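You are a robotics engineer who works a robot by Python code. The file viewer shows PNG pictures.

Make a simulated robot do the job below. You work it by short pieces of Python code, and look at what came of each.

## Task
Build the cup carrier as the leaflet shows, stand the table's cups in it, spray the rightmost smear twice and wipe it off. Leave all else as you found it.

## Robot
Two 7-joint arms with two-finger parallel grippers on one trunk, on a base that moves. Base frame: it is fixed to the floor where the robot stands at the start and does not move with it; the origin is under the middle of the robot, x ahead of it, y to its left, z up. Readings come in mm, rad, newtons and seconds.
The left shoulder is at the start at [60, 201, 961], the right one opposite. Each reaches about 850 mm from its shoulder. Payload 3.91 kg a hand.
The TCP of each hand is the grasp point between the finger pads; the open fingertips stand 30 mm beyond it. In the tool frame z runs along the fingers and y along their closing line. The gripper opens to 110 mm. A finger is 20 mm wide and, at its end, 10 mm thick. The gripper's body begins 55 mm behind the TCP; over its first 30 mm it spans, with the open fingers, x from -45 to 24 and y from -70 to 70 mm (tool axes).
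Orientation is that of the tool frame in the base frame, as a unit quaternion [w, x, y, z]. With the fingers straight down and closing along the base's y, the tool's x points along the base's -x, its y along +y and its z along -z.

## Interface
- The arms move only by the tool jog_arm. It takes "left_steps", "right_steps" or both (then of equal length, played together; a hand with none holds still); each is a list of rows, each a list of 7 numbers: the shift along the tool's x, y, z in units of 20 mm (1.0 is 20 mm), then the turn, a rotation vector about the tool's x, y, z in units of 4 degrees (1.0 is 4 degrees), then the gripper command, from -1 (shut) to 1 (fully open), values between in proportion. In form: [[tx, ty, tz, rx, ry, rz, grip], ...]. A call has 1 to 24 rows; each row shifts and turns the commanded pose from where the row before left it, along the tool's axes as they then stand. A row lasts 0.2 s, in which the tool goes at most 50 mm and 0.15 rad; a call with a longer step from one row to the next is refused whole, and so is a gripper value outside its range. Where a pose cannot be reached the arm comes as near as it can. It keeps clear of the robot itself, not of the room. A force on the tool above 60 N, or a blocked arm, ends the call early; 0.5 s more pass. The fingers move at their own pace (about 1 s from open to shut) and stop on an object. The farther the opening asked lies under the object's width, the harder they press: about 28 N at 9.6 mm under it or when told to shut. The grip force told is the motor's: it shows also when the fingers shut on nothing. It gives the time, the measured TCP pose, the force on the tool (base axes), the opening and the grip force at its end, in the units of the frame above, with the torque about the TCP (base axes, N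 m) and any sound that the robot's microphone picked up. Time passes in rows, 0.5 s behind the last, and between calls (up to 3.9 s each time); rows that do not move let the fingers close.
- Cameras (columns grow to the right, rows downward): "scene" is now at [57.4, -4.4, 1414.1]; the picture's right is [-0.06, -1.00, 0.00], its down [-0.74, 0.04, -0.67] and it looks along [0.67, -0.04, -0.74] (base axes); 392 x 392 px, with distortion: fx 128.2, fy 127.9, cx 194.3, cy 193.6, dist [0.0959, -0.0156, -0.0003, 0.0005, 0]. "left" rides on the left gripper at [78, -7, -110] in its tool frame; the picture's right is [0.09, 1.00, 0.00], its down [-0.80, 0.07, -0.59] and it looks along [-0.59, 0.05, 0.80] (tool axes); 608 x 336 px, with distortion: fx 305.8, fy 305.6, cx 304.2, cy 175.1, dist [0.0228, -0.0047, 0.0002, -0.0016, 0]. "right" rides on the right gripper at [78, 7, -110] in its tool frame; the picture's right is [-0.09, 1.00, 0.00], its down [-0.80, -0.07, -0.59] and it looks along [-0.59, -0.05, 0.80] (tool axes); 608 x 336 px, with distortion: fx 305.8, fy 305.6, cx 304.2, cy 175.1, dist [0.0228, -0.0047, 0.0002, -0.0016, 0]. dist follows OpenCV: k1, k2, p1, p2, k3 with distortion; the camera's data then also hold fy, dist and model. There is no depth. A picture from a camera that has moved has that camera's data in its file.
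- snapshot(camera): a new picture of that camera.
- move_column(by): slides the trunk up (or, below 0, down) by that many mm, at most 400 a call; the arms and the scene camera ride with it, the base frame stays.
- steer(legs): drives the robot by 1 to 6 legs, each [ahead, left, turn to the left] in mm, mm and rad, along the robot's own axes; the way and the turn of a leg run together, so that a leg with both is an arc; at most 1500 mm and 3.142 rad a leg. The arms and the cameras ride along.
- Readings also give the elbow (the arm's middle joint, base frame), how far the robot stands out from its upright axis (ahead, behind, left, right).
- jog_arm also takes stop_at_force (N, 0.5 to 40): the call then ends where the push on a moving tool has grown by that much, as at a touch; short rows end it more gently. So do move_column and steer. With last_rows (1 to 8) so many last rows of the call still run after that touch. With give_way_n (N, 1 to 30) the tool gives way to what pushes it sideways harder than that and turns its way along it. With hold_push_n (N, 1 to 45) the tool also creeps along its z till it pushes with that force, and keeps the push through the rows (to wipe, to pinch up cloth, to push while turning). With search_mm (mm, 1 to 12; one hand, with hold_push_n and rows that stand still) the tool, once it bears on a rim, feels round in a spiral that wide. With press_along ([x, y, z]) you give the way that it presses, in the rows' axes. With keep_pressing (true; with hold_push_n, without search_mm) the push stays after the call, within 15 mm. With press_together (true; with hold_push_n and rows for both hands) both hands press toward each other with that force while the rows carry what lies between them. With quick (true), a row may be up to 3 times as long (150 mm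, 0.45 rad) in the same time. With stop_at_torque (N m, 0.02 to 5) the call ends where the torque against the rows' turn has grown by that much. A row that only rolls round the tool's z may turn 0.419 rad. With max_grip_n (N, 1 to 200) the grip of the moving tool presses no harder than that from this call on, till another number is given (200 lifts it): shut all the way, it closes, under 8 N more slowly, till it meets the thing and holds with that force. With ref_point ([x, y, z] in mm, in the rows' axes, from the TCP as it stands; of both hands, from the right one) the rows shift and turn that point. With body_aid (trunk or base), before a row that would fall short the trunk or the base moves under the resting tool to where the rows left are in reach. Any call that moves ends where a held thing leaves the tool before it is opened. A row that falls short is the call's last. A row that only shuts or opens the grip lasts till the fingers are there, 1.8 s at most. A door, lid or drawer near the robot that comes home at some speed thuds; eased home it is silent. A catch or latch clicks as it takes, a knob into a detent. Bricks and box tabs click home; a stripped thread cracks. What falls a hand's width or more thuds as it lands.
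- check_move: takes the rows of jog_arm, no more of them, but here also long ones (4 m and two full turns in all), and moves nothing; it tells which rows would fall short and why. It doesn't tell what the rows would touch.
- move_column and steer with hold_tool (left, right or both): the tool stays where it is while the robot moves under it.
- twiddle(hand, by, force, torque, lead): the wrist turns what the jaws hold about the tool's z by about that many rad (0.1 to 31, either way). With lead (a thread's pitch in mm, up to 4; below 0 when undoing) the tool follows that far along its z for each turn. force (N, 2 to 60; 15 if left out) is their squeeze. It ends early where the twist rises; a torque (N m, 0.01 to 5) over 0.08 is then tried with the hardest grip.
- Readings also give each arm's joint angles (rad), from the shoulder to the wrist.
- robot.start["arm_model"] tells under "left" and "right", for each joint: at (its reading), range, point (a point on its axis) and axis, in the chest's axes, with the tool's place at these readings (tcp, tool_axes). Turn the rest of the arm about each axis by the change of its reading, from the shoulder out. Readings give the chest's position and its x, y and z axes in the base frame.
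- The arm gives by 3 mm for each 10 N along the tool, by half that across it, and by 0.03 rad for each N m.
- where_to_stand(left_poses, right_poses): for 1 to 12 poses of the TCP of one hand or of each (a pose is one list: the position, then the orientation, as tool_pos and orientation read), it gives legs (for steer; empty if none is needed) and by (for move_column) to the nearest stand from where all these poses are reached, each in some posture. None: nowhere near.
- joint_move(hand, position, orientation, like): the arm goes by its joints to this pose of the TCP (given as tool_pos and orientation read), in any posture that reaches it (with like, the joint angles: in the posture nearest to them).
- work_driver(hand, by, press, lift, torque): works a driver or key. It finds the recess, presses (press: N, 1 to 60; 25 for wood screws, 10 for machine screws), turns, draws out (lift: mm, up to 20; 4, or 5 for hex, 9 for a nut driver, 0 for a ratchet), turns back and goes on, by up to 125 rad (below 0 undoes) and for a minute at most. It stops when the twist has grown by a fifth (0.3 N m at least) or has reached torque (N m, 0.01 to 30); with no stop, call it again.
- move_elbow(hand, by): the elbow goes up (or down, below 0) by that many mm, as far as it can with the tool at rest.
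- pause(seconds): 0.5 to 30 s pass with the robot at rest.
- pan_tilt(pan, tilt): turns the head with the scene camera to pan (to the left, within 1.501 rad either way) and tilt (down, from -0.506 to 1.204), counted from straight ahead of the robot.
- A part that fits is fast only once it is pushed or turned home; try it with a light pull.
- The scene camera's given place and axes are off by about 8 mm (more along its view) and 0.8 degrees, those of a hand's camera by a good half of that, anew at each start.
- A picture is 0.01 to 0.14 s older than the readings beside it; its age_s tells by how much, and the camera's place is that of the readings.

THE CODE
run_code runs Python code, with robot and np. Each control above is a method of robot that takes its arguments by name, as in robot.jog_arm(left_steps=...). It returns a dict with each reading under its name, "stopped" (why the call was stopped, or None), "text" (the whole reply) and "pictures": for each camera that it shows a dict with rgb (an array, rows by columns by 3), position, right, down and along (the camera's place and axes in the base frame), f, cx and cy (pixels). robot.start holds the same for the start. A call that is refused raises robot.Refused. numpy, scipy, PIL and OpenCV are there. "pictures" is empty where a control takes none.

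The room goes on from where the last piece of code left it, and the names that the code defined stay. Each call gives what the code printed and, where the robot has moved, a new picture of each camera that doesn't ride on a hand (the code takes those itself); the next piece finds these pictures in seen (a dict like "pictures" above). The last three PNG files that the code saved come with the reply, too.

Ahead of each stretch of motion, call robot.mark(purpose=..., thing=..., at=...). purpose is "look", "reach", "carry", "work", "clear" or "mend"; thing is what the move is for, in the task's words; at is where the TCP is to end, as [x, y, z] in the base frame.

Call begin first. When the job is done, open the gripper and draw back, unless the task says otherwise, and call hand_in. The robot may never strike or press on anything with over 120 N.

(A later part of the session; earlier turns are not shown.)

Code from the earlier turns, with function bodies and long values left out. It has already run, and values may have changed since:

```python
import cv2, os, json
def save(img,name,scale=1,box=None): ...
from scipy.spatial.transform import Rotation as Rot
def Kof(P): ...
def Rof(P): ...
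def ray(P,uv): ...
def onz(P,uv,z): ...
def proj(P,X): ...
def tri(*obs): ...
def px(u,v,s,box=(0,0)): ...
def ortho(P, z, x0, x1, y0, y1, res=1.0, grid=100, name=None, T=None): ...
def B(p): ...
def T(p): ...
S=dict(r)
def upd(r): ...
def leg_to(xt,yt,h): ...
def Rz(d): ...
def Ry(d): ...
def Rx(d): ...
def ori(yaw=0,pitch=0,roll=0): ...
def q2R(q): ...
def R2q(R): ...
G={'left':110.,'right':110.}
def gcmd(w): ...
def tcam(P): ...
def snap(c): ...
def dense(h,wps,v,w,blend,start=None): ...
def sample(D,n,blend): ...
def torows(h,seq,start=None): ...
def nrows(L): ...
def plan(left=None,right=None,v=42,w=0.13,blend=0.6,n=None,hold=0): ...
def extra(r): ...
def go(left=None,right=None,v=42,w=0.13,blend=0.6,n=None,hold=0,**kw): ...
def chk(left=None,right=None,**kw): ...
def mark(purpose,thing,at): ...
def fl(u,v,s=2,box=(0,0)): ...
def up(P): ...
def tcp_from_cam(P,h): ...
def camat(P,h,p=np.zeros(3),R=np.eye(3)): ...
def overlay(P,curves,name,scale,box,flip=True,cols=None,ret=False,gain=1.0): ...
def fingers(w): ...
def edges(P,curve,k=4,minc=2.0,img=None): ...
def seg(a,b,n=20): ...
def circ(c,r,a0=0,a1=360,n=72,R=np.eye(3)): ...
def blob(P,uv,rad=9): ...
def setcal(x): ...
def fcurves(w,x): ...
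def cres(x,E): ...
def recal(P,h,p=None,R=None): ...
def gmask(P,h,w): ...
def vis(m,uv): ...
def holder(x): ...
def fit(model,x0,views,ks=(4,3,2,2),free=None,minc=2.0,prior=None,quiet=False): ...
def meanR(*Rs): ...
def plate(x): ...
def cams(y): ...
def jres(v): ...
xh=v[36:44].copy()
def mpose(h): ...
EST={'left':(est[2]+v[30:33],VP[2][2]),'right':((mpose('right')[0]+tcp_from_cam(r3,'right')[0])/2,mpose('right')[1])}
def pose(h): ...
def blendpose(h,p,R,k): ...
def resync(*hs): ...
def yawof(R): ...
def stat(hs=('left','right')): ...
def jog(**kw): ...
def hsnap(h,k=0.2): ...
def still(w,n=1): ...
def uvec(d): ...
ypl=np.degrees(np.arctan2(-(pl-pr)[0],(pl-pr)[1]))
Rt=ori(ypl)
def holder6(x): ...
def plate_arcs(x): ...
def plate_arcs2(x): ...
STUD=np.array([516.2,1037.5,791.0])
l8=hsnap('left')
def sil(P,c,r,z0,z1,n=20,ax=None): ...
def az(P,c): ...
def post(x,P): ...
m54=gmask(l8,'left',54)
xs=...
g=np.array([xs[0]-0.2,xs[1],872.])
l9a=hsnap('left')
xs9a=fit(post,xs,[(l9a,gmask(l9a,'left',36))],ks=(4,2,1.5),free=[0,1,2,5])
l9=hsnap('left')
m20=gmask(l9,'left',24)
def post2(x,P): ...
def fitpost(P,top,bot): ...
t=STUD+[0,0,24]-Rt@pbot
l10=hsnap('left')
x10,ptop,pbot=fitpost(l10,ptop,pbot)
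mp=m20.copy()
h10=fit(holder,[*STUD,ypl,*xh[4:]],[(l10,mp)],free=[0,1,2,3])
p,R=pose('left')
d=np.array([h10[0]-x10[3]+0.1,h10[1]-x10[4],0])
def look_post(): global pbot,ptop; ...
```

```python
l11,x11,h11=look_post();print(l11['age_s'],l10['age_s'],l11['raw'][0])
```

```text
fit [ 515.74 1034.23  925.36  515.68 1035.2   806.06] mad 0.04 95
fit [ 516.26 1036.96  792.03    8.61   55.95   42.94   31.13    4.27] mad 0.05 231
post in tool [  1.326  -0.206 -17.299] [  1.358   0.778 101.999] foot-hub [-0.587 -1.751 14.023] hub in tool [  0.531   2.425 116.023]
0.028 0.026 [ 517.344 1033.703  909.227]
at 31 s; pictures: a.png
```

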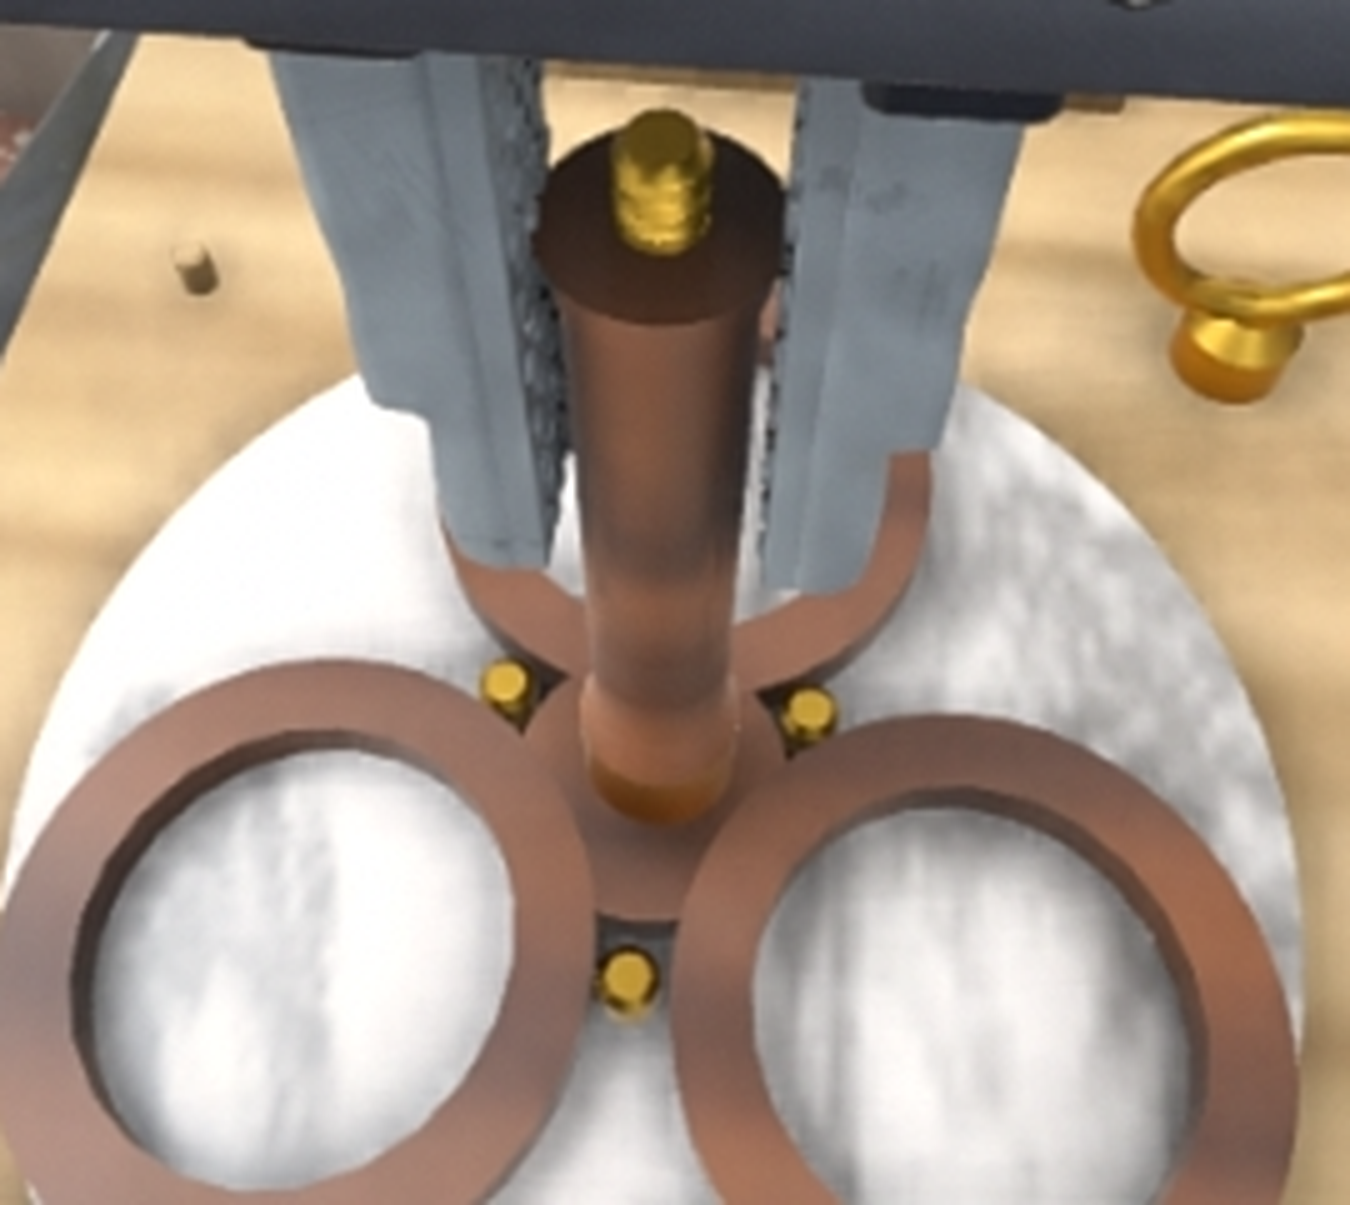

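```python
p,R=pose('left');d=np.array([0.5,1.6,0])
go(left=[(p+d,R,0,1.0),(p+d+[0,0,-14],R,0)],v=1.5,blend=0.2,stop_at_force=6)
l12,x12,h12=look_post()
```

```text
>> left joints allow a turn about the tool's z of: [3.84, -2.443]
  >> stopped in row 11 (left hand): the force on the tool changed by as much as was asked; the commanded pose now lies on the row's line, as far along as the tool got
left p [ 516.  1037.   901.4] est [ 516.  1037.   901.4] z [ 0.002  0.    -1.   ] yaw 8.6 w 20.5 gf 28.3 F [-0.7  2.3  0.1] Tq [ 0.01 -0.04 -0.01] q [-0.154, 0.253, 0.072, 2.004, -0.429, 1.007, 0.637]
t 33.5 stopped stopped in row 11 (left hand): the force on the tool changed by as much as was asked; the commanded pose now lies on the row's line, as far along as the tool got chest [135.5 860.1 960.9]
fit [ 515.   1036.44  918.83  514.87 1036.8   799.53] mad 0.21 98
fit [ 516.21 1036.57  792.64    8.59   55.95   42.94   31.13    4.27] mad 0.02 234
post in tool [  1.338  -0.254 -17.3  ] [  1.622   0.133 101.999] foot-hub [-1.348  0.235  6.883] hub in tool [  0.336  -0.301 108.884]
at 33 s; pictures: scene, a.png
```

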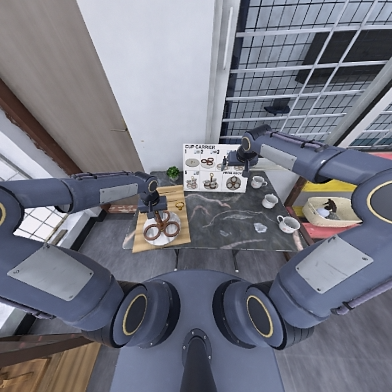

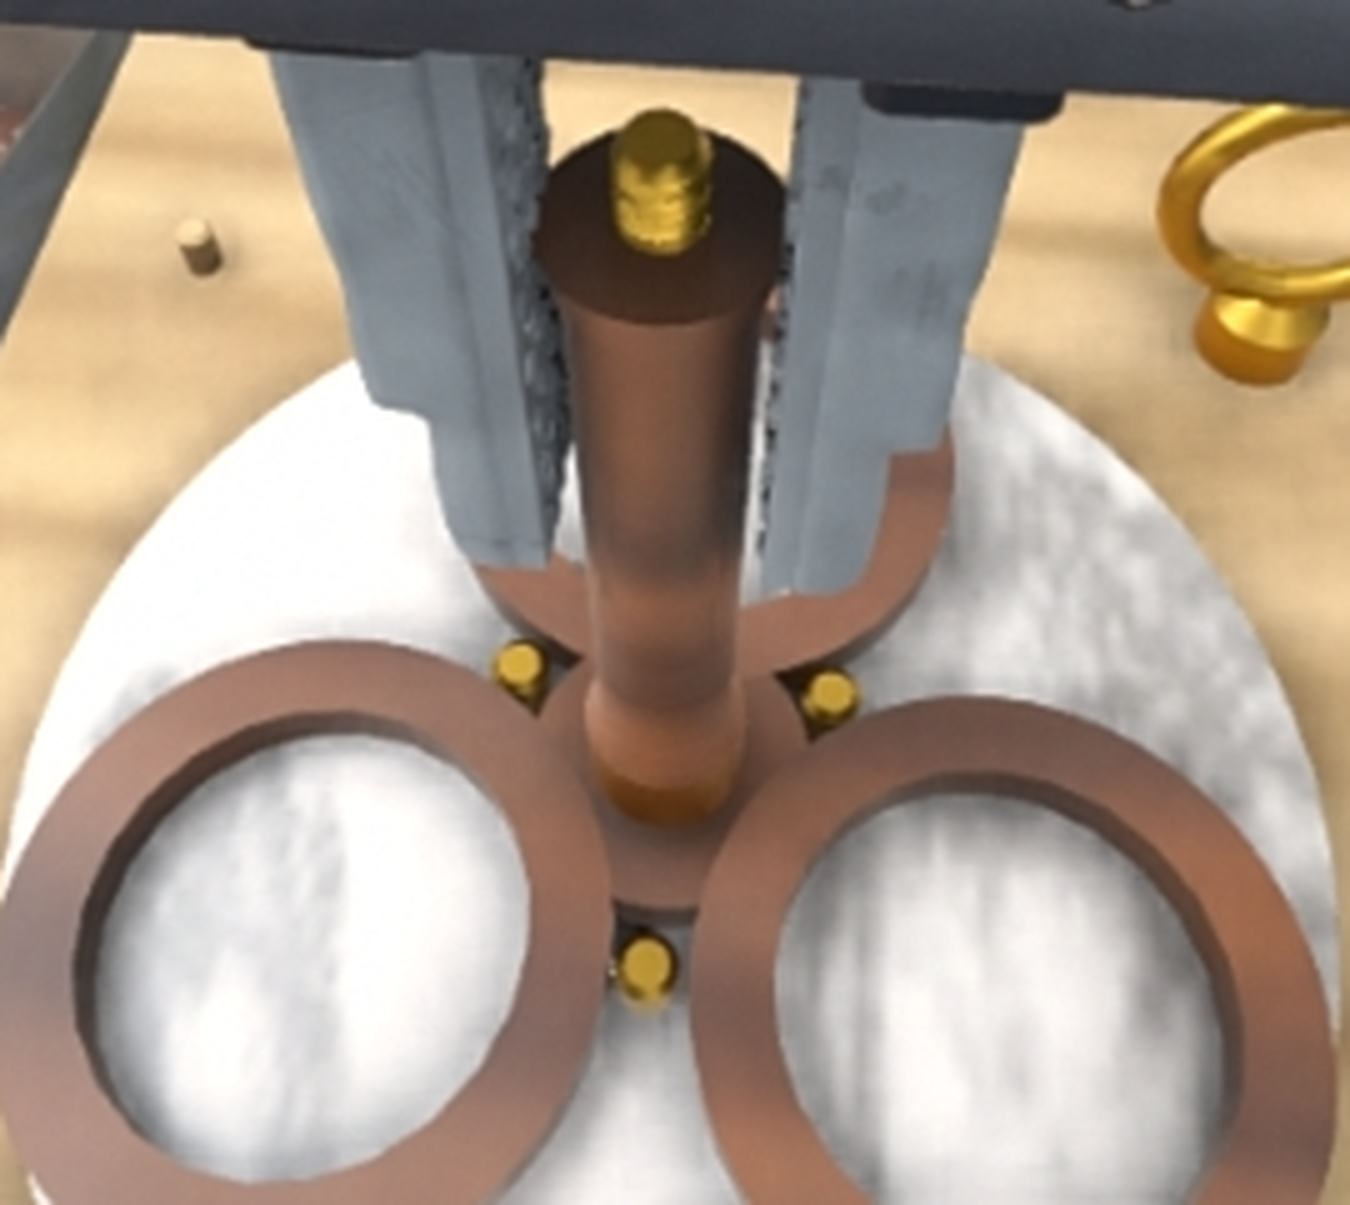

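```python
p,R=pose('left');mark('work','post',p-[0,0,5])
rows=[[0,0,0,0,0,a,-1] for a in [0,2]+[4.5]*10+[2]]
r=jog(left_steps=rows,hold_push_n=6,stop_at_torque=0.15)
def look_hub(mask=None,name='a.png'):
    P=hsnap('left');h=fit(holder,[*STUD,HY[0],*xh[4:]],[(P,mp if mask is None else mask)],free=[0,1,2,3],ks=(7,5,3,2,2));HY[0]=h[3]
    print('hub in tool',P['tR'].T@(h[:3]-P['tp']));overlay(P,holder(h)[:6:2],name,4,(130,95,480,336));return P,h
HY=[ypl];l13,h13=look_hub()
```

```text
>> left joints allow a turn about the tool's z of: [0.349, -5.934]
left p [ 517.7 1036.3  900.5] est [ 517.7 1036.3  900.5] z [ 0.004 -0.002 -1.   ] yaw 172.9 w 20.5 gf 28.0 F [-0.8  3.1  4.4] Tq [-0.04  0.02  0.03] q [0.246, 0.288, 0.539, 2.005, -0.562, 1.059, -2.656]
t 36.5 stopped None chest [135.1 859.1 959.4]
fit [ 518.1  1036.14  792.41    8.61   55.95   42.94   31.13    4.27] mad 0.24 246
hub in tool [ -0.004   0.14  108.201]
at 36 s; pictures: scene, a.png
```

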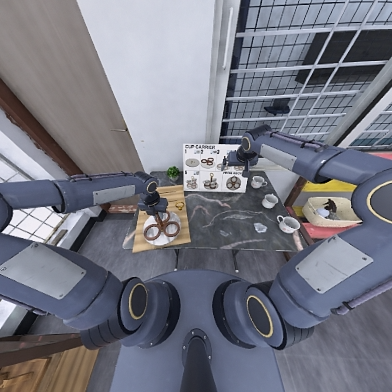

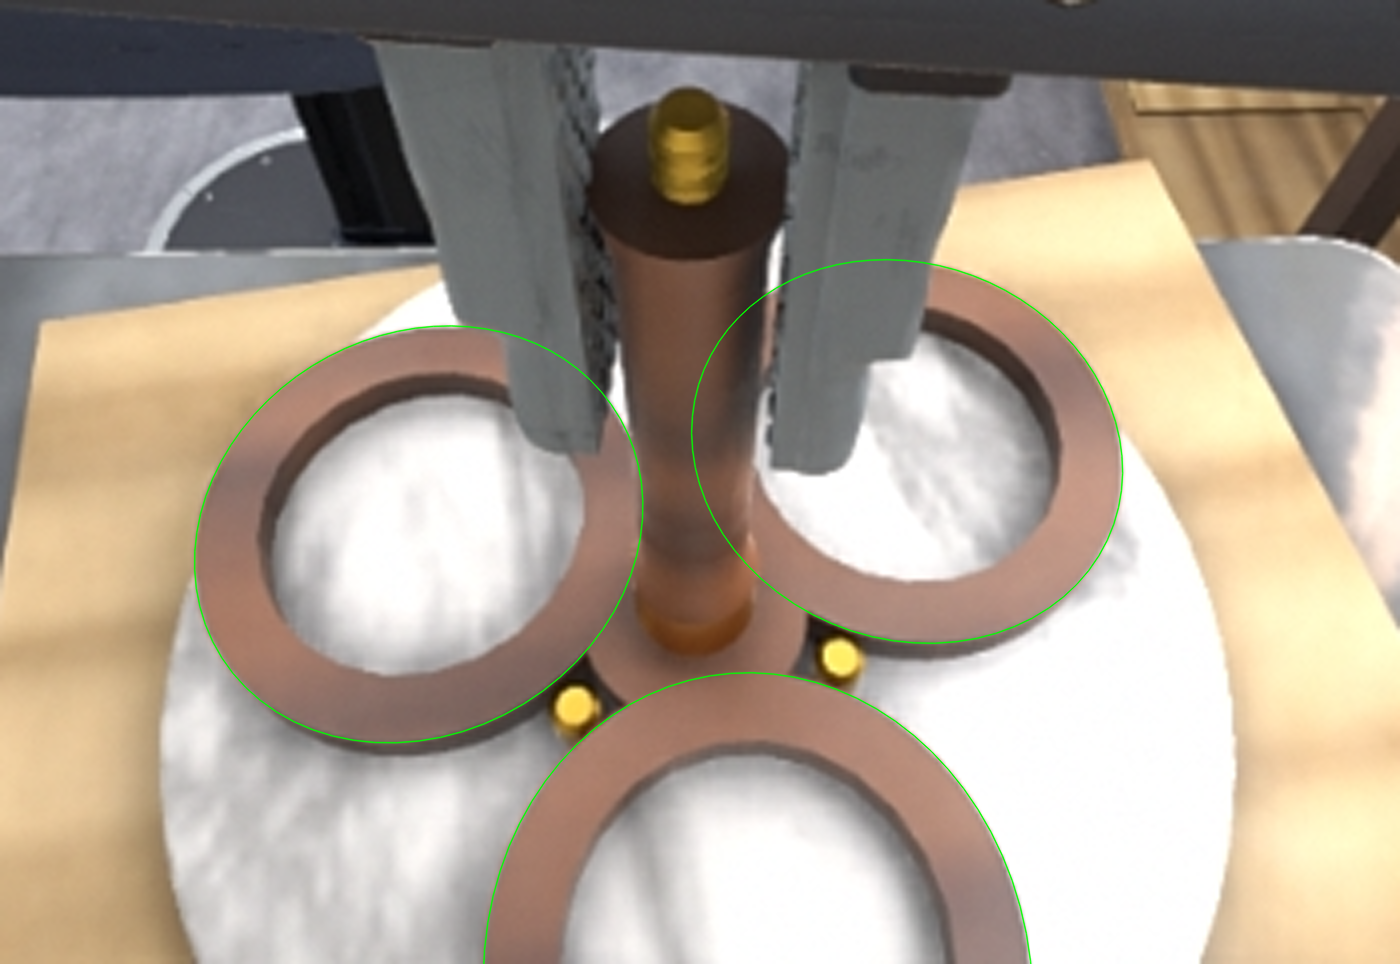

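```python
p,R=pose('left');mark('work','post',p-[0,0,5])
r=upd(robot.twiddle(hand='left',by=31,force=20,torque=0.25,lead=1.25));resync('left');G['left']=S['left_gripper_width'];extra(r);stat(['left'])
mp2=np.maximum(mp,gmask(l13,'left',30))
l14,h14=look_hub(mp2)
```

```text
>> left_mean force: [0.25, 0.22, -1.02]
  >> right_mean force: [-0.08, 0.04, -0.08]
  >> fingers rolled: 22.044
  >> strokes: 10
left p [ 516.2 1037.7  897. ] est [ 516.2 1037.7  897. ] z [ 0.007  0.014 -1.   ] yaw -22.4 w 32.4 gf 0.1 F [0.1 0.3 0.3] Tq [-0.01 -0.   -0.01] q [-0.206, 0.26, 0.016, 2.014, -0.436, 0.988, 0.103]
t 100.2 stopped it turns too hard, or the strokes slip, at about 0.22 N m chest [135.3 858.8 959.4]
fit [ 516.02 1037.27  792.05    8.55   55.95   42.94   31.13    4.27] mad 0.02 236
hub in tool [  0.236  -2.036 105.13 ]
at 100 s; pictures: scene, a.png
```

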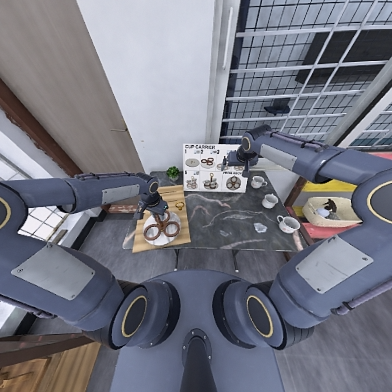

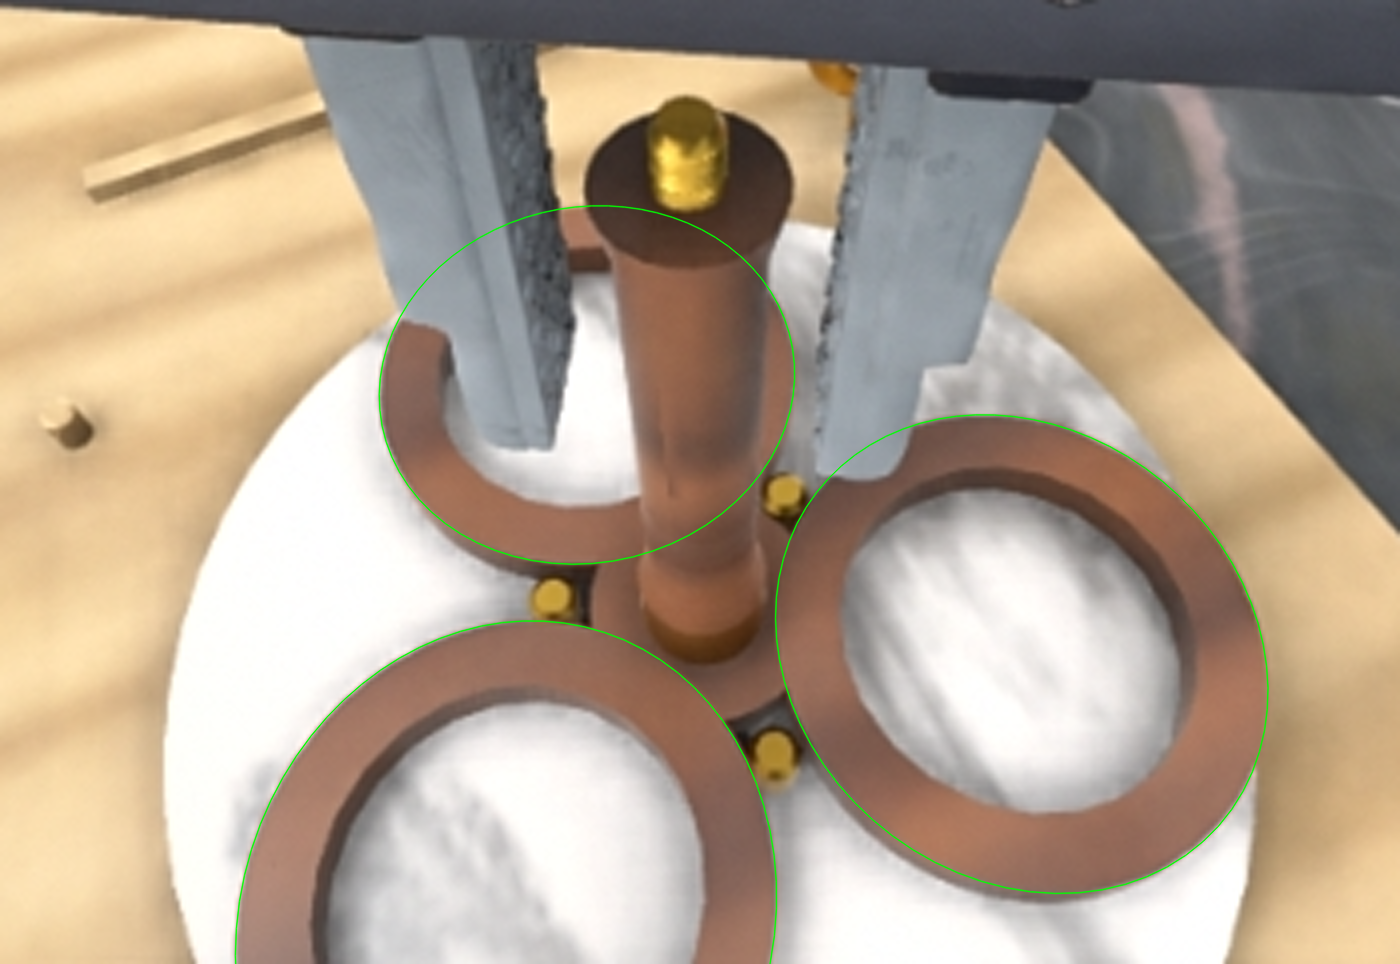

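```python
l14,h14=look_hub(mp2)
def post3(x,P):
    c=np.array(x[:3]);a=az(P,c)
    return [circ(c,xs[3],a+80,a+280,30),circ([x[0],x[1],x[3]],xs[6],a-70,a+70,25)]
x14=fit(post3,[h14[0],h14[1],912,792.5],[(l14,None)],ks=(4,2,1.5));print('foot above hub',x14[3]-h14[2],'top above hub',x14[2]-h14[2],x14[:2]-h14[:2])
save(up(l12),'a.png',10,(390,100,490,190));save(up(l8),'b.png',10,(515,250,608,325))
```

```text
fit [ 516.04 1037.25  792.2     8.54   55.95   42.94   31.13    4.27] mad 0.21 235
hub in tool [  0.254  -2.039 105.128]
fit [ 515.04 1037.71  913.2   792.89] mad 0.05 53
foot above hub 0.6887351979210052 top above hub 120.99591360908437 [-1.006  0.455]
at 100 s; pictures: a.png, b.png
```

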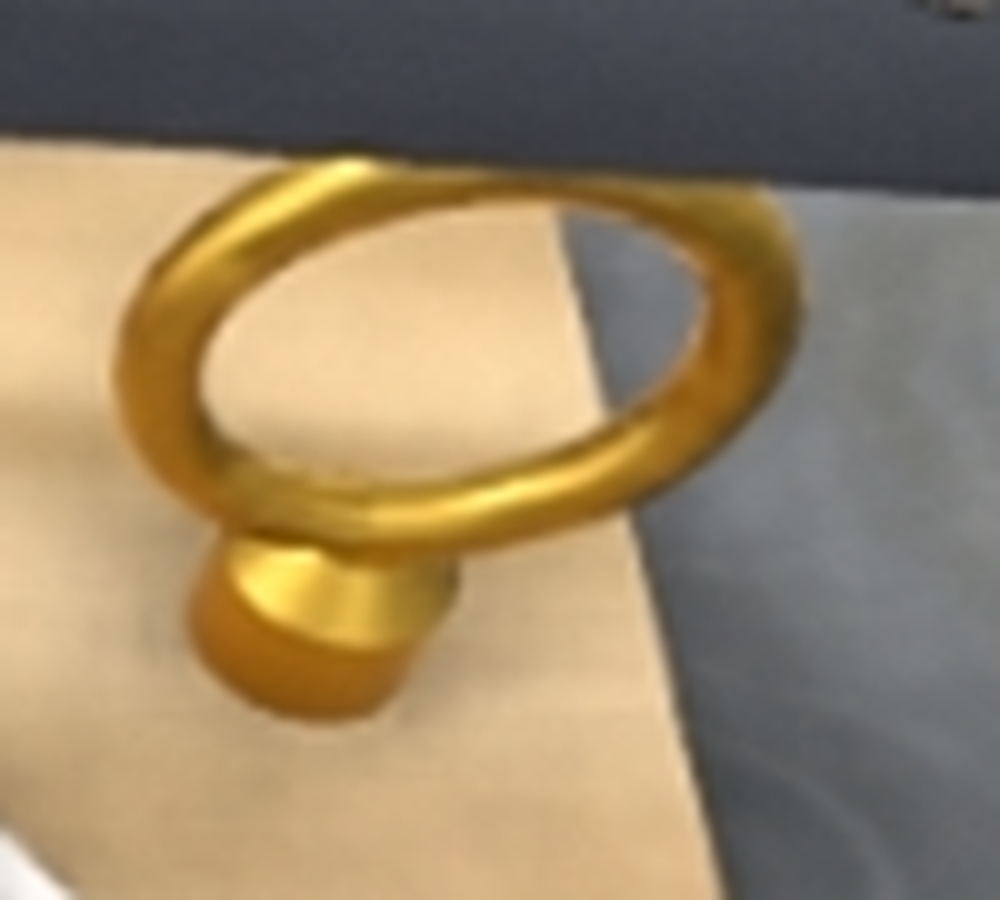

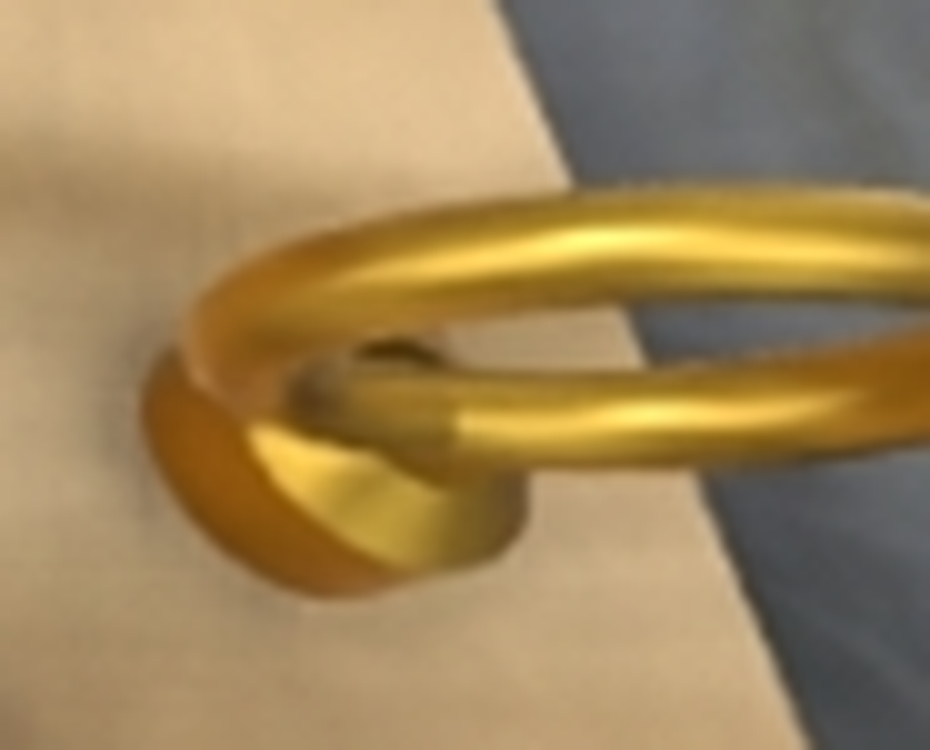

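```python
def torus_sil(P,c,Rm,r,Rr,a0=-55,a1=235,n=60):
    # ring in the plane of Rr's y,z axes
    a=np.radians(np.linspace(a0,a1,n));C=c+Rm*(np.outer(np.cos(a),Rr[:,1])+np.outer(np.sin(a),Rr[:,2]));t=np.outer(-np.sin(a),Rr[:,1])+np.outer(np.cos(a),Rr[:,2])
    s=np.cross(t,C-P['position']);s/=np.linalg.norm(s,axis=1)[:,None];return [C+r*s,C-r*s]
def hnd(x,P):
    # x,y,zfoot,yaw,hc,Rm,r,rb,tiltx,tilty
    Rr=Rz(x[3])@Rot.from_rotvec([x[8],x[9],0],degrees=True).as_matrix();f=np.array(x[:3]);a=az(P,f)
    return torus_sil(P,f+Rr[:,2]*x[4],x[5],x[6],Rr)+[circ(f,x[7],a-75,a+75,25)]
print(onz(l12,fl(300,630,10,(390,100)),771),tri((l12,fl(300,630,10,(390,100))),(l8,fl(275,470,10,(515,250)))))
f0=onz(l12,fl(300,630,10,(390,100)),771);o,d=ray(l12,fl(455,345,10,(390,100)));s=np.dot((f0-o)[:2],d[:2])/np.dot(d[:2],d[:2]);print(o+s*d)
xk=np.array([*f0,5,(o+s*d)[2]-772,21,3.3,10.5,0,0])
xk=fit(hnd,xk,[(l12,m20)],free=[0,1,3,4,5,6],ks=(4,3,2,2))
xk=fit(hnd,xk,[(l12,m20),(l11,m20),(l8,m54)],free=[0,1,2,3,4,5,6,7],ks=(4,3,2,2))
save(np.hstack([overlay(l12,hnd(xk,l12),None,8,(390,100,490,190),ret=True),overlay(l8,hnd(xk,l8),None,8,(515,245,608,335),ret=True)]),'a.png')
```

```text
[633.184 949.499 771.   ] (array([634.551, 949.472, 768.041]), [1.0, 1.0])
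[633.068 949.159 813.363]
fit [632.68 949.61 771.     8.17  41.92  23.57   3.6   10.5    0.     0.  ] mad 0.11 86
fit [634.87 949.04 768.76   8.37  41.63  23.78   3.63  11.09   0.     0.  ] mad 0.25 282
at 100 s; pictures: a.png
```

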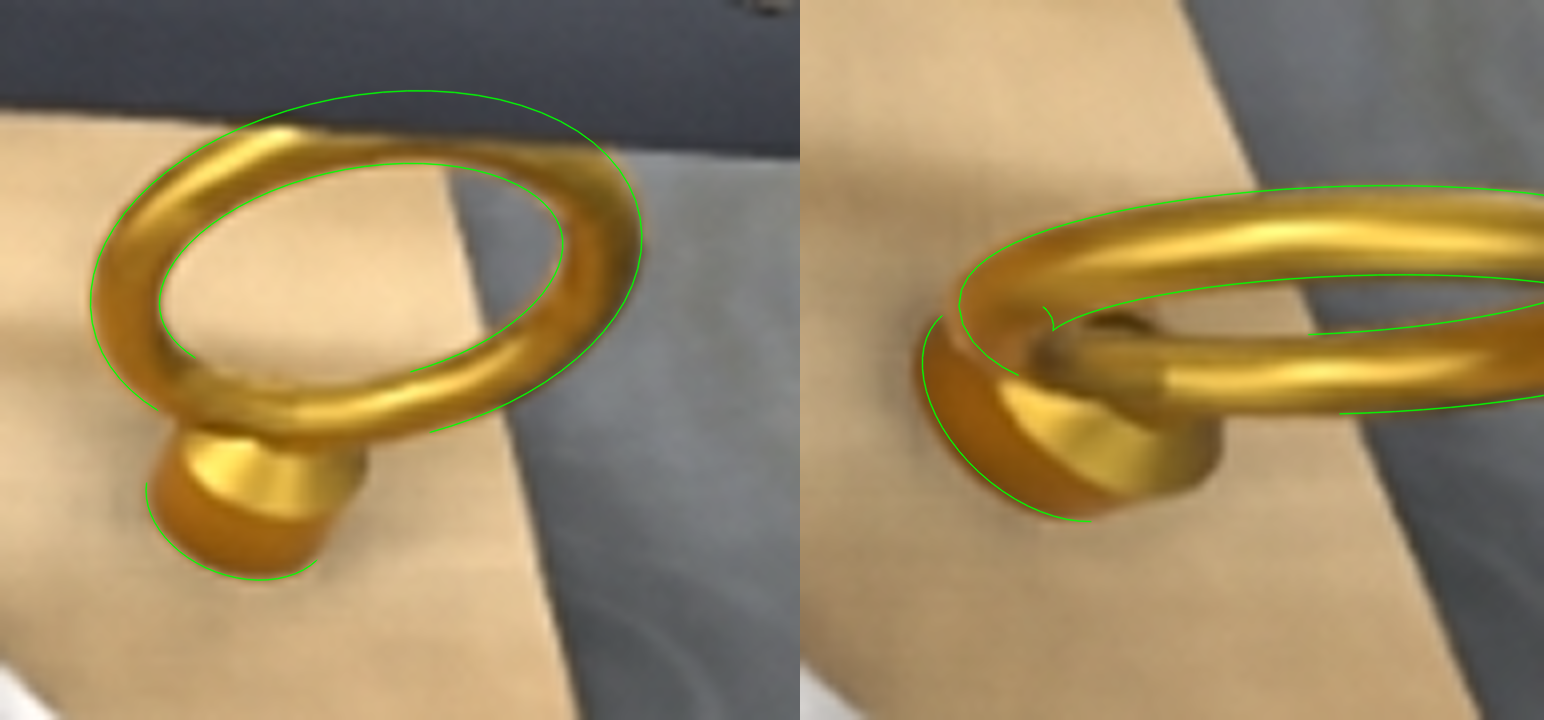

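```python
p,R=pose('left');Rk=ori(8.4);g=np.array([634.3,949.2,811.5])
mark('reach','ring handle',g)
go(left=[(p+[0,0,72],None,50,30),([600,975,960],Rk,76),(g+[0,0,62],Rk,76)],v=40,blend=0.5)
```

```text
>> left joints allow a turn about the tool's z of: [4.014, -3.316]
left p [637.7 950.8 872.7] est [635.1 949.6 873.3] z [ 0.005  0.005 -1.   ] yaw 8.5 w 76.4 gf 0.0 F [ 0.2  0.  -0.6] Tq [0. 0. 0.] q [-0.326, 0.682, -0.024, 1.541, -0.375, 1.052, 0.67]
t 102.8 stopped None chest [136.2 859.9 960.4]
at 103 s; pictures: scene
```

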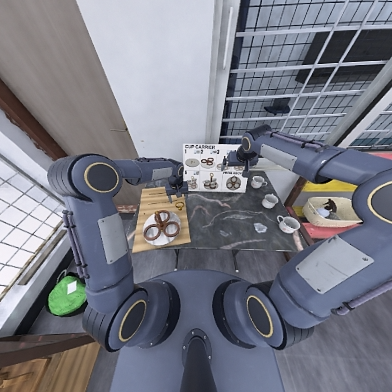

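```python
l15=hsnap('left');m76=gmask(l15,'left',76)
xk15=fit(hnd,xk,[(l15,m76)],free=[0,1,2,3],ks=(5,3,2,2))
overlay(l15,hnd(xk15,l15),'a.png',5,(170,95,440,300));print(pose('left')[0])
```

```text
fit [632.25 948.02 771.09   8.81  41.63  23.78   3.63  11.09   0.     0.  ] mad 0.26 145
[635.637 949.592 873.248]
at 103 s; pictures: a.png
```

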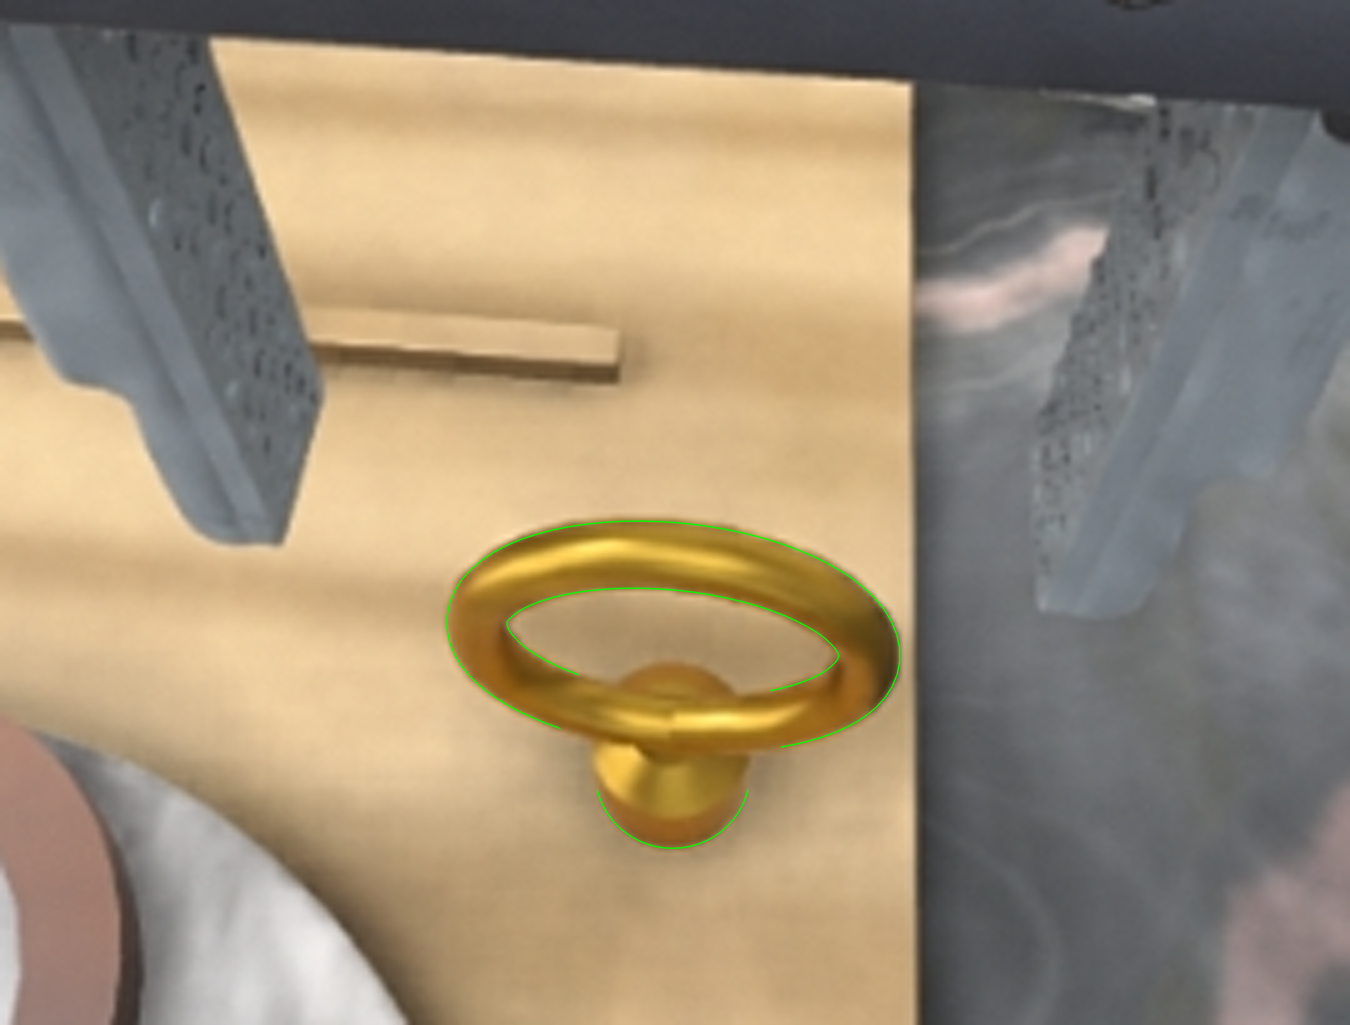

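```python
def fresh(h):
    P=snap(h);pc,Rc=tcp_from_cam(P,h);pm,Rm=mpose(h);EST[h]=((pc+pm)/2,meanR(Rc,Rm));return hsnap(h,0)
l15=fresh('left');xk15=fit(hnd,xk,[(l15,m76)],free=[0,1,2,3],ks=(5,3,2,2));print(pose('left'))
g=xk15[:3]+[0.3,0,xk[4]];Rk=ori(xk15[3]-0.2)
mark('reach','ring handle',g)
go(left=[(g,Rk,68)],v=20)
l16=hsnap('left');xk16=fit(hnd,xk15,[(l16,gmask(l16,'left',68))],free=[0,1,2,3],ks=(5,3,2,2))
e=l16['tR'].T@(xk16[:3]+[0,0,xk[4]]-l16['tp']);print('ring centre in tool',e)
overlay(l16,hnd(xk16,l16),'a.png',5,(170,95,440,300))
```

```text
fit [634.66 948.79 770.32   8.76  41.63  23.78   3.63  11.09   0.     0.  ] mad 0.27 145
(array([637.642, 950.181, 872.87 ]), array([[-0.989, -0.145,  0.006],
       [-0.145,  0.989,  0.004],
       [-0.007,  0.003, -1.   ]]))
  >> left joints allow a turn about the tool's z of: [4.189, -3.316]
left p [632.9 948.5 811.3] est [634.5 948.7 811.8] z [-0.003 -0.005 -1.   ] yaw 8.4 w 69.3 gf 0.1 F [ 0.5  0.5 -0.4] Tq [ 0.   -0.01  0.01] q [-0.3, 0.773, -0.042, 1.602, -0.389, 0.899, 0.686]
t 104.3 stopped None chest [136.1 860.  960.4]
fit [637.26 949.14 767.79   8.86  41.63  23.78   3.63  11.09   0.     0.  ] mad 0.25 128
ring centre in tool [-3.134  0.124  2.808]
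at 104 s; pictures: scene, a.png
```

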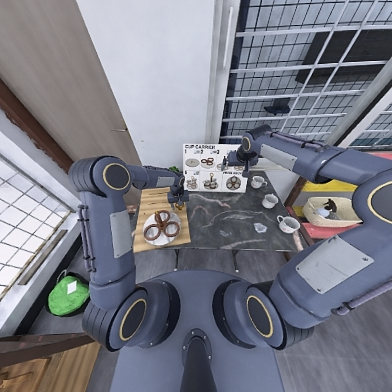

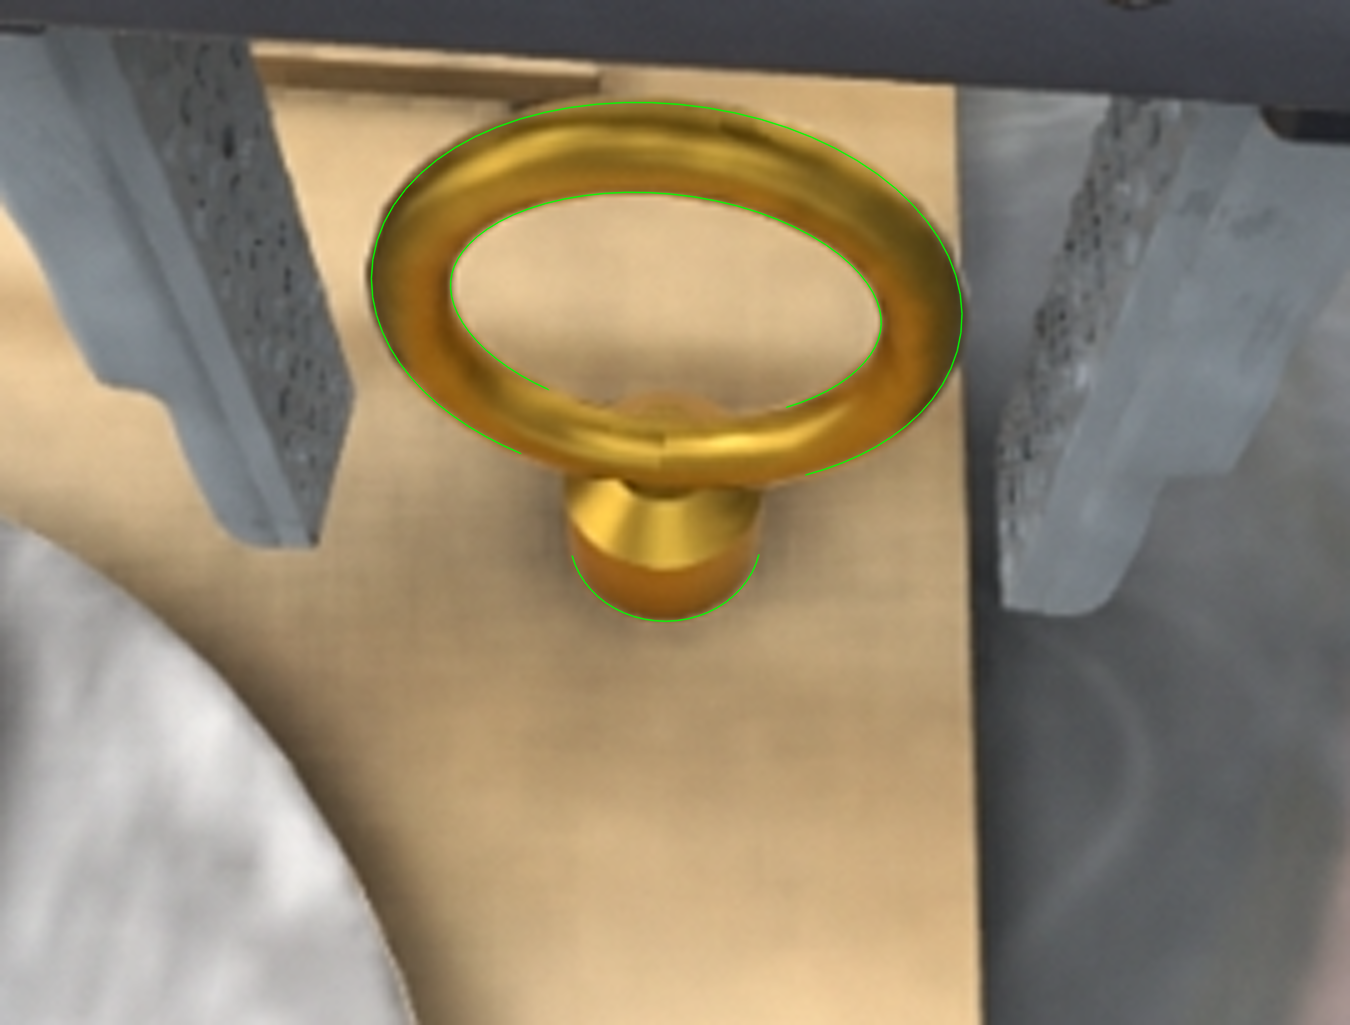

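```python
l16=fresh('left');xk16=fit(hnd,xk15,[(l16,gmask(l16,'left',68))],free=[0,1,2,3],ks=(5,3,2,2))
e=l16['tR'].T@(xk16[:3]+[0,0,xk[4]]-l16['tp']);print('ring centre in tool',e,l16['raw'][0],l16['tR'][:,2])
p,R=pose('left');d=R@np.array([e[0]*0.65,0,0])
go(left=[(p+d,meanR(R,Rk),62)],v=3)
jog(left_steps=still(0))
l17=fresh('left');m54b=gmask(l17,'left',56)
xk17=fit(hnd,xk16,[(l17,m54b)],free=[0,1,2,3],ks=(5,3,2,2));print(l17['tR'].T@(xk17[:3]+[0,0,xk[4]]-l17['tp']),l17['tR'].T@(xk17[:3]-l17['tp']))
overlay(l17,hnd(xk17,l17),'a.png',5,(170,95,440,300))
```

```text
fit [635.94 948.75 768.38   8.67  41.63  23.78   3.63  11.09   0.     0.  ] mad 0.26 128
ring centre in tool [-2.988  0.108  2.633] [633.093 947.977 814.014] [-0.003 -0.006 -1.   ]
  >> left joints allow a turn about the tool's z of: [4.189, -3.316]
left p [636.2 947.4 812.3] est [635.2 948.2 812.6] z [-0.005 -0.005 -1.   ] yaw 8.4 w 62.0 gf 0.0 F [ 0.1  0.2 -0.7] Tq [0.04 0.   0.02] q [-0.298, 0.778, -0.042, 1.593, -0.387, 0.906, 0.684]
t 104.9 stopped None chest [136.2 860.  960.4]
  >> left_mean force: [0.2, 0.08, 0.09]
  >> right_mean force: [0.06, -0.14, 0.21]
  >> left joints allow a turn about the tool's z of: [4.189, -3.316]
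left p [634.8 950.  812.3] est [635.1 948.7 812.5] z [-0.001 -0.004 -1.   ] yaw 8.9 w 53.3 gf 28.0 F [-0.6  0.9 -0.4] Tq [-0.02  0.    0.02] q [-0.302, 0.777, -0.045, 1.597, -0.389, 0.901, 0.693]
t 105.8 stopped None chest [136.2 860.  960.4]
fit [635.92 949.02 768.75   9.04  41.63  23.78   3.63  11.09   0.     0.  ] mad 0.25 114
[-0.97  -0.038  2.654] [-1.064  0.129 44.279]
at 106 s; pictures: scene, a.png
```

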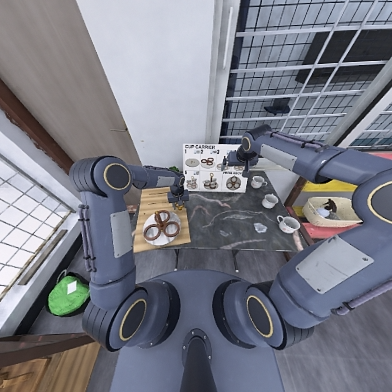

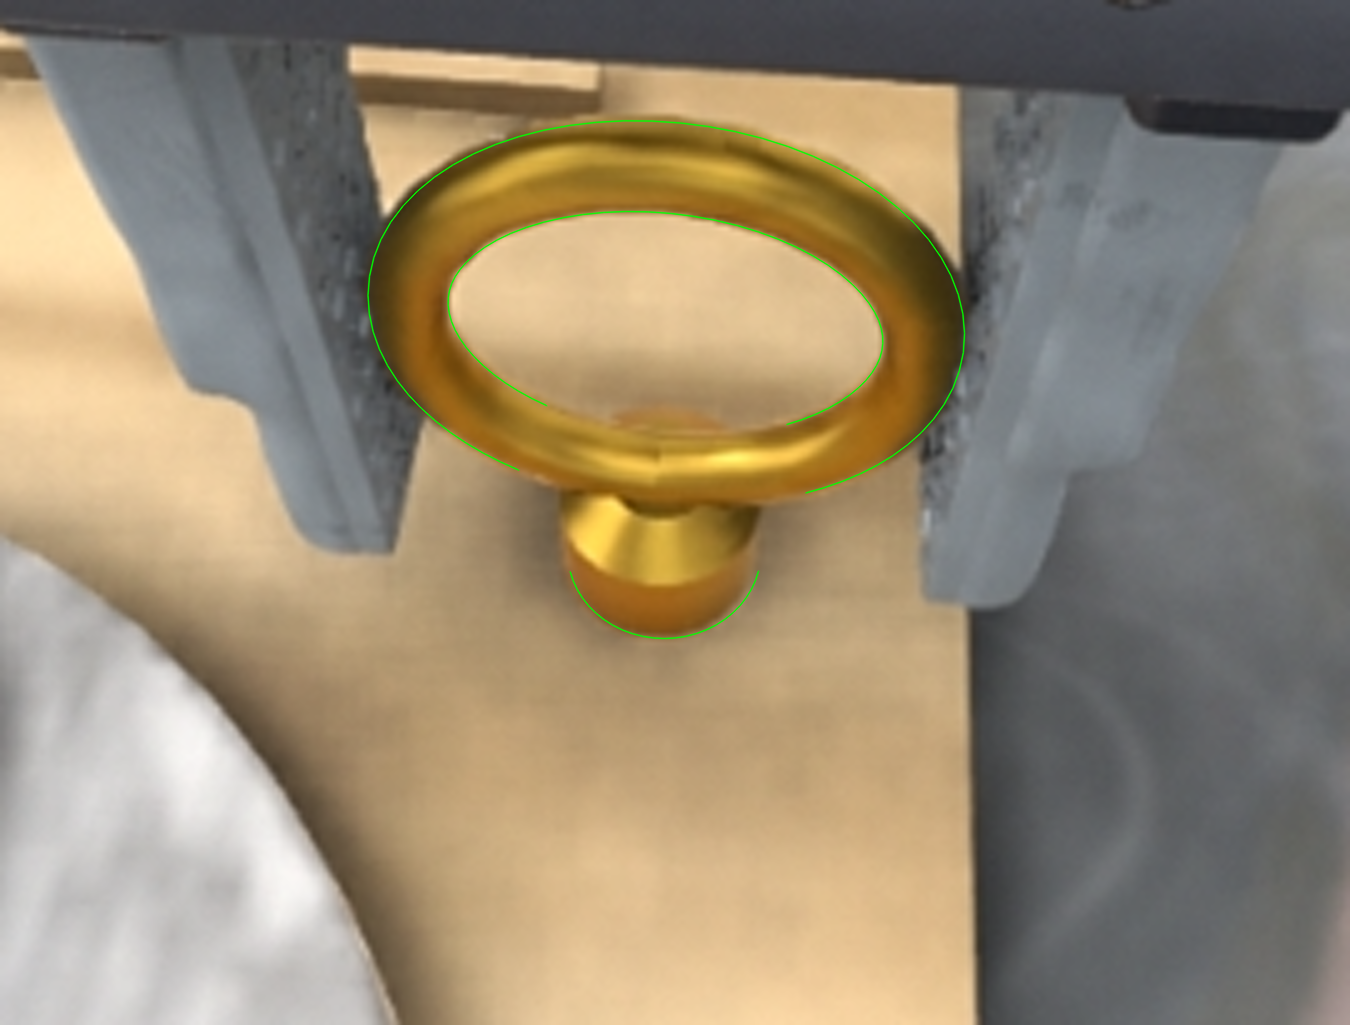

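```python
xk[4:8]*=0.992
kfoot=np.array([-0.4,0.1,43.0]);Rk2=ori(110)
p,R=pose('left');t=np.array([516,1037,934.])-Rk2@kfoot
mark('carry','ring handle',t-[0,0,16])
go(left=[(p+[0,0,30],R,0,18),([600,975,985],ori(50)),(t+[0,0,12],Rk2),(t,Rk2,None,8)],v=35,w=0.14,hold=1)
```

```text
>> left joints allow a turn about the tool's z of: [5.411, -0.698]
left p [ 514.  1035.   977.4] est [ 515.7 1036.3  977.1] z [ 0.     0.004 -1.   ] yaw 109.8 w 53.3 gf 28.3 F [-0.4 -0.2 -0.4] Tq [-0.02 -0.01  0.01] q [-0.627, 0.159, -0.363, 1.866, -0.302, 1.236, 2.304]
t 109.8 stopped None chest [135.7 860.2 960.4]
at 110 s; pictures: scene
```

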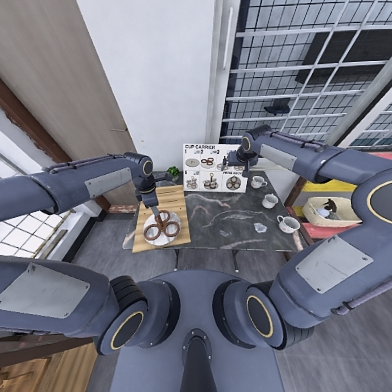

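```python
def look_ring(name='a.png',freez=True):
    P=fresh('left');yw=yawof(P['tR']);mk=gmask(P,'left',S['left_gripper_width']+2)
    x=xk.copy();x[:3]=P['tp']+P['tR']@kfoot;x[3]=yw
    x=fit(hnd,x,[(P,mk)],free=[0,1,2,3,8,9],ks=(3,2,2),prior=lambda z:[z[8]/1.,z[9]/1.])
    mm=mk.copy();cv2.fillConvexPoly(mm,cv2.convexHull(proj(P,np.vstack([circ(STUD,14),circ(STUD+[0,0,122],14),circ(x[:3],14)])).astype(np.int32)),1)
    cv2.fillConvexPoly(mm,cv2.convexHull(proj(P,np.vstack(hnd(x,P)[:2])).astype(np.int32)),1)
    h=fit(holder,[*STUD,HY[0],*xh[4:]],[(P,mm)],free=[0,1,2,3],ks=(7,5,3,2,2));HY[0]=h[3]
    print('foot in tool',P['tR'].T@(x[:3]-P['tp']),'foot-hub',x[:3]-h[:3],'tcp-hub',P['tp']-h[:3],'ring yaw-tool',x[3]-yw,'toolz',P['tR'][:,2])
    overlay(P,holder(h)[:6:2]+hnd(x,P)+[circ(h[:3]+[0,0,120],10.7)],name,5,(170,95,440,336));return P,x,h
l18,xk18,h18=look_ring()
def ptopm(x,P):
    c=np.array(x[:3]);a=az(P,c);return [circ(c,10.7,a-80,a+80,30)]
pt=fit(ptopm,h18[:3]+[0,0,120],[(l18,None)],free=[0,1],ks=(3,2,1.5));print('foot-posttop',xk18[:3]-pt)
overlay(l18,ptopm(pt,l18),'b.png',12,(265,180,345,265))
```

```text
fit [ 514.17 1035.88  934.94  109.8    41.29   23.59    3.6    11.      0.68   -0.35] mad 0.25 113
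fit [ 517.32 1036.9   792.93    8.52   55.95   42.94   31.13    4.27] mad 0.21 262
foot in tool [-0.481  0.522 42.932] foot-hub [ -3.149  -1.02  142.007] tcp-hub [ -2.562  -1.465 184.939] ring yaw-tool 0.07514571182734642 toolz [ 0.002  0.004 -1.   ]
fit [ 516.89 1037.02  912.93] mad 0.24 30
foot-posttop [-2.723 -1.141 22.007]
at 110 s; pictures: a.png, b.png
```

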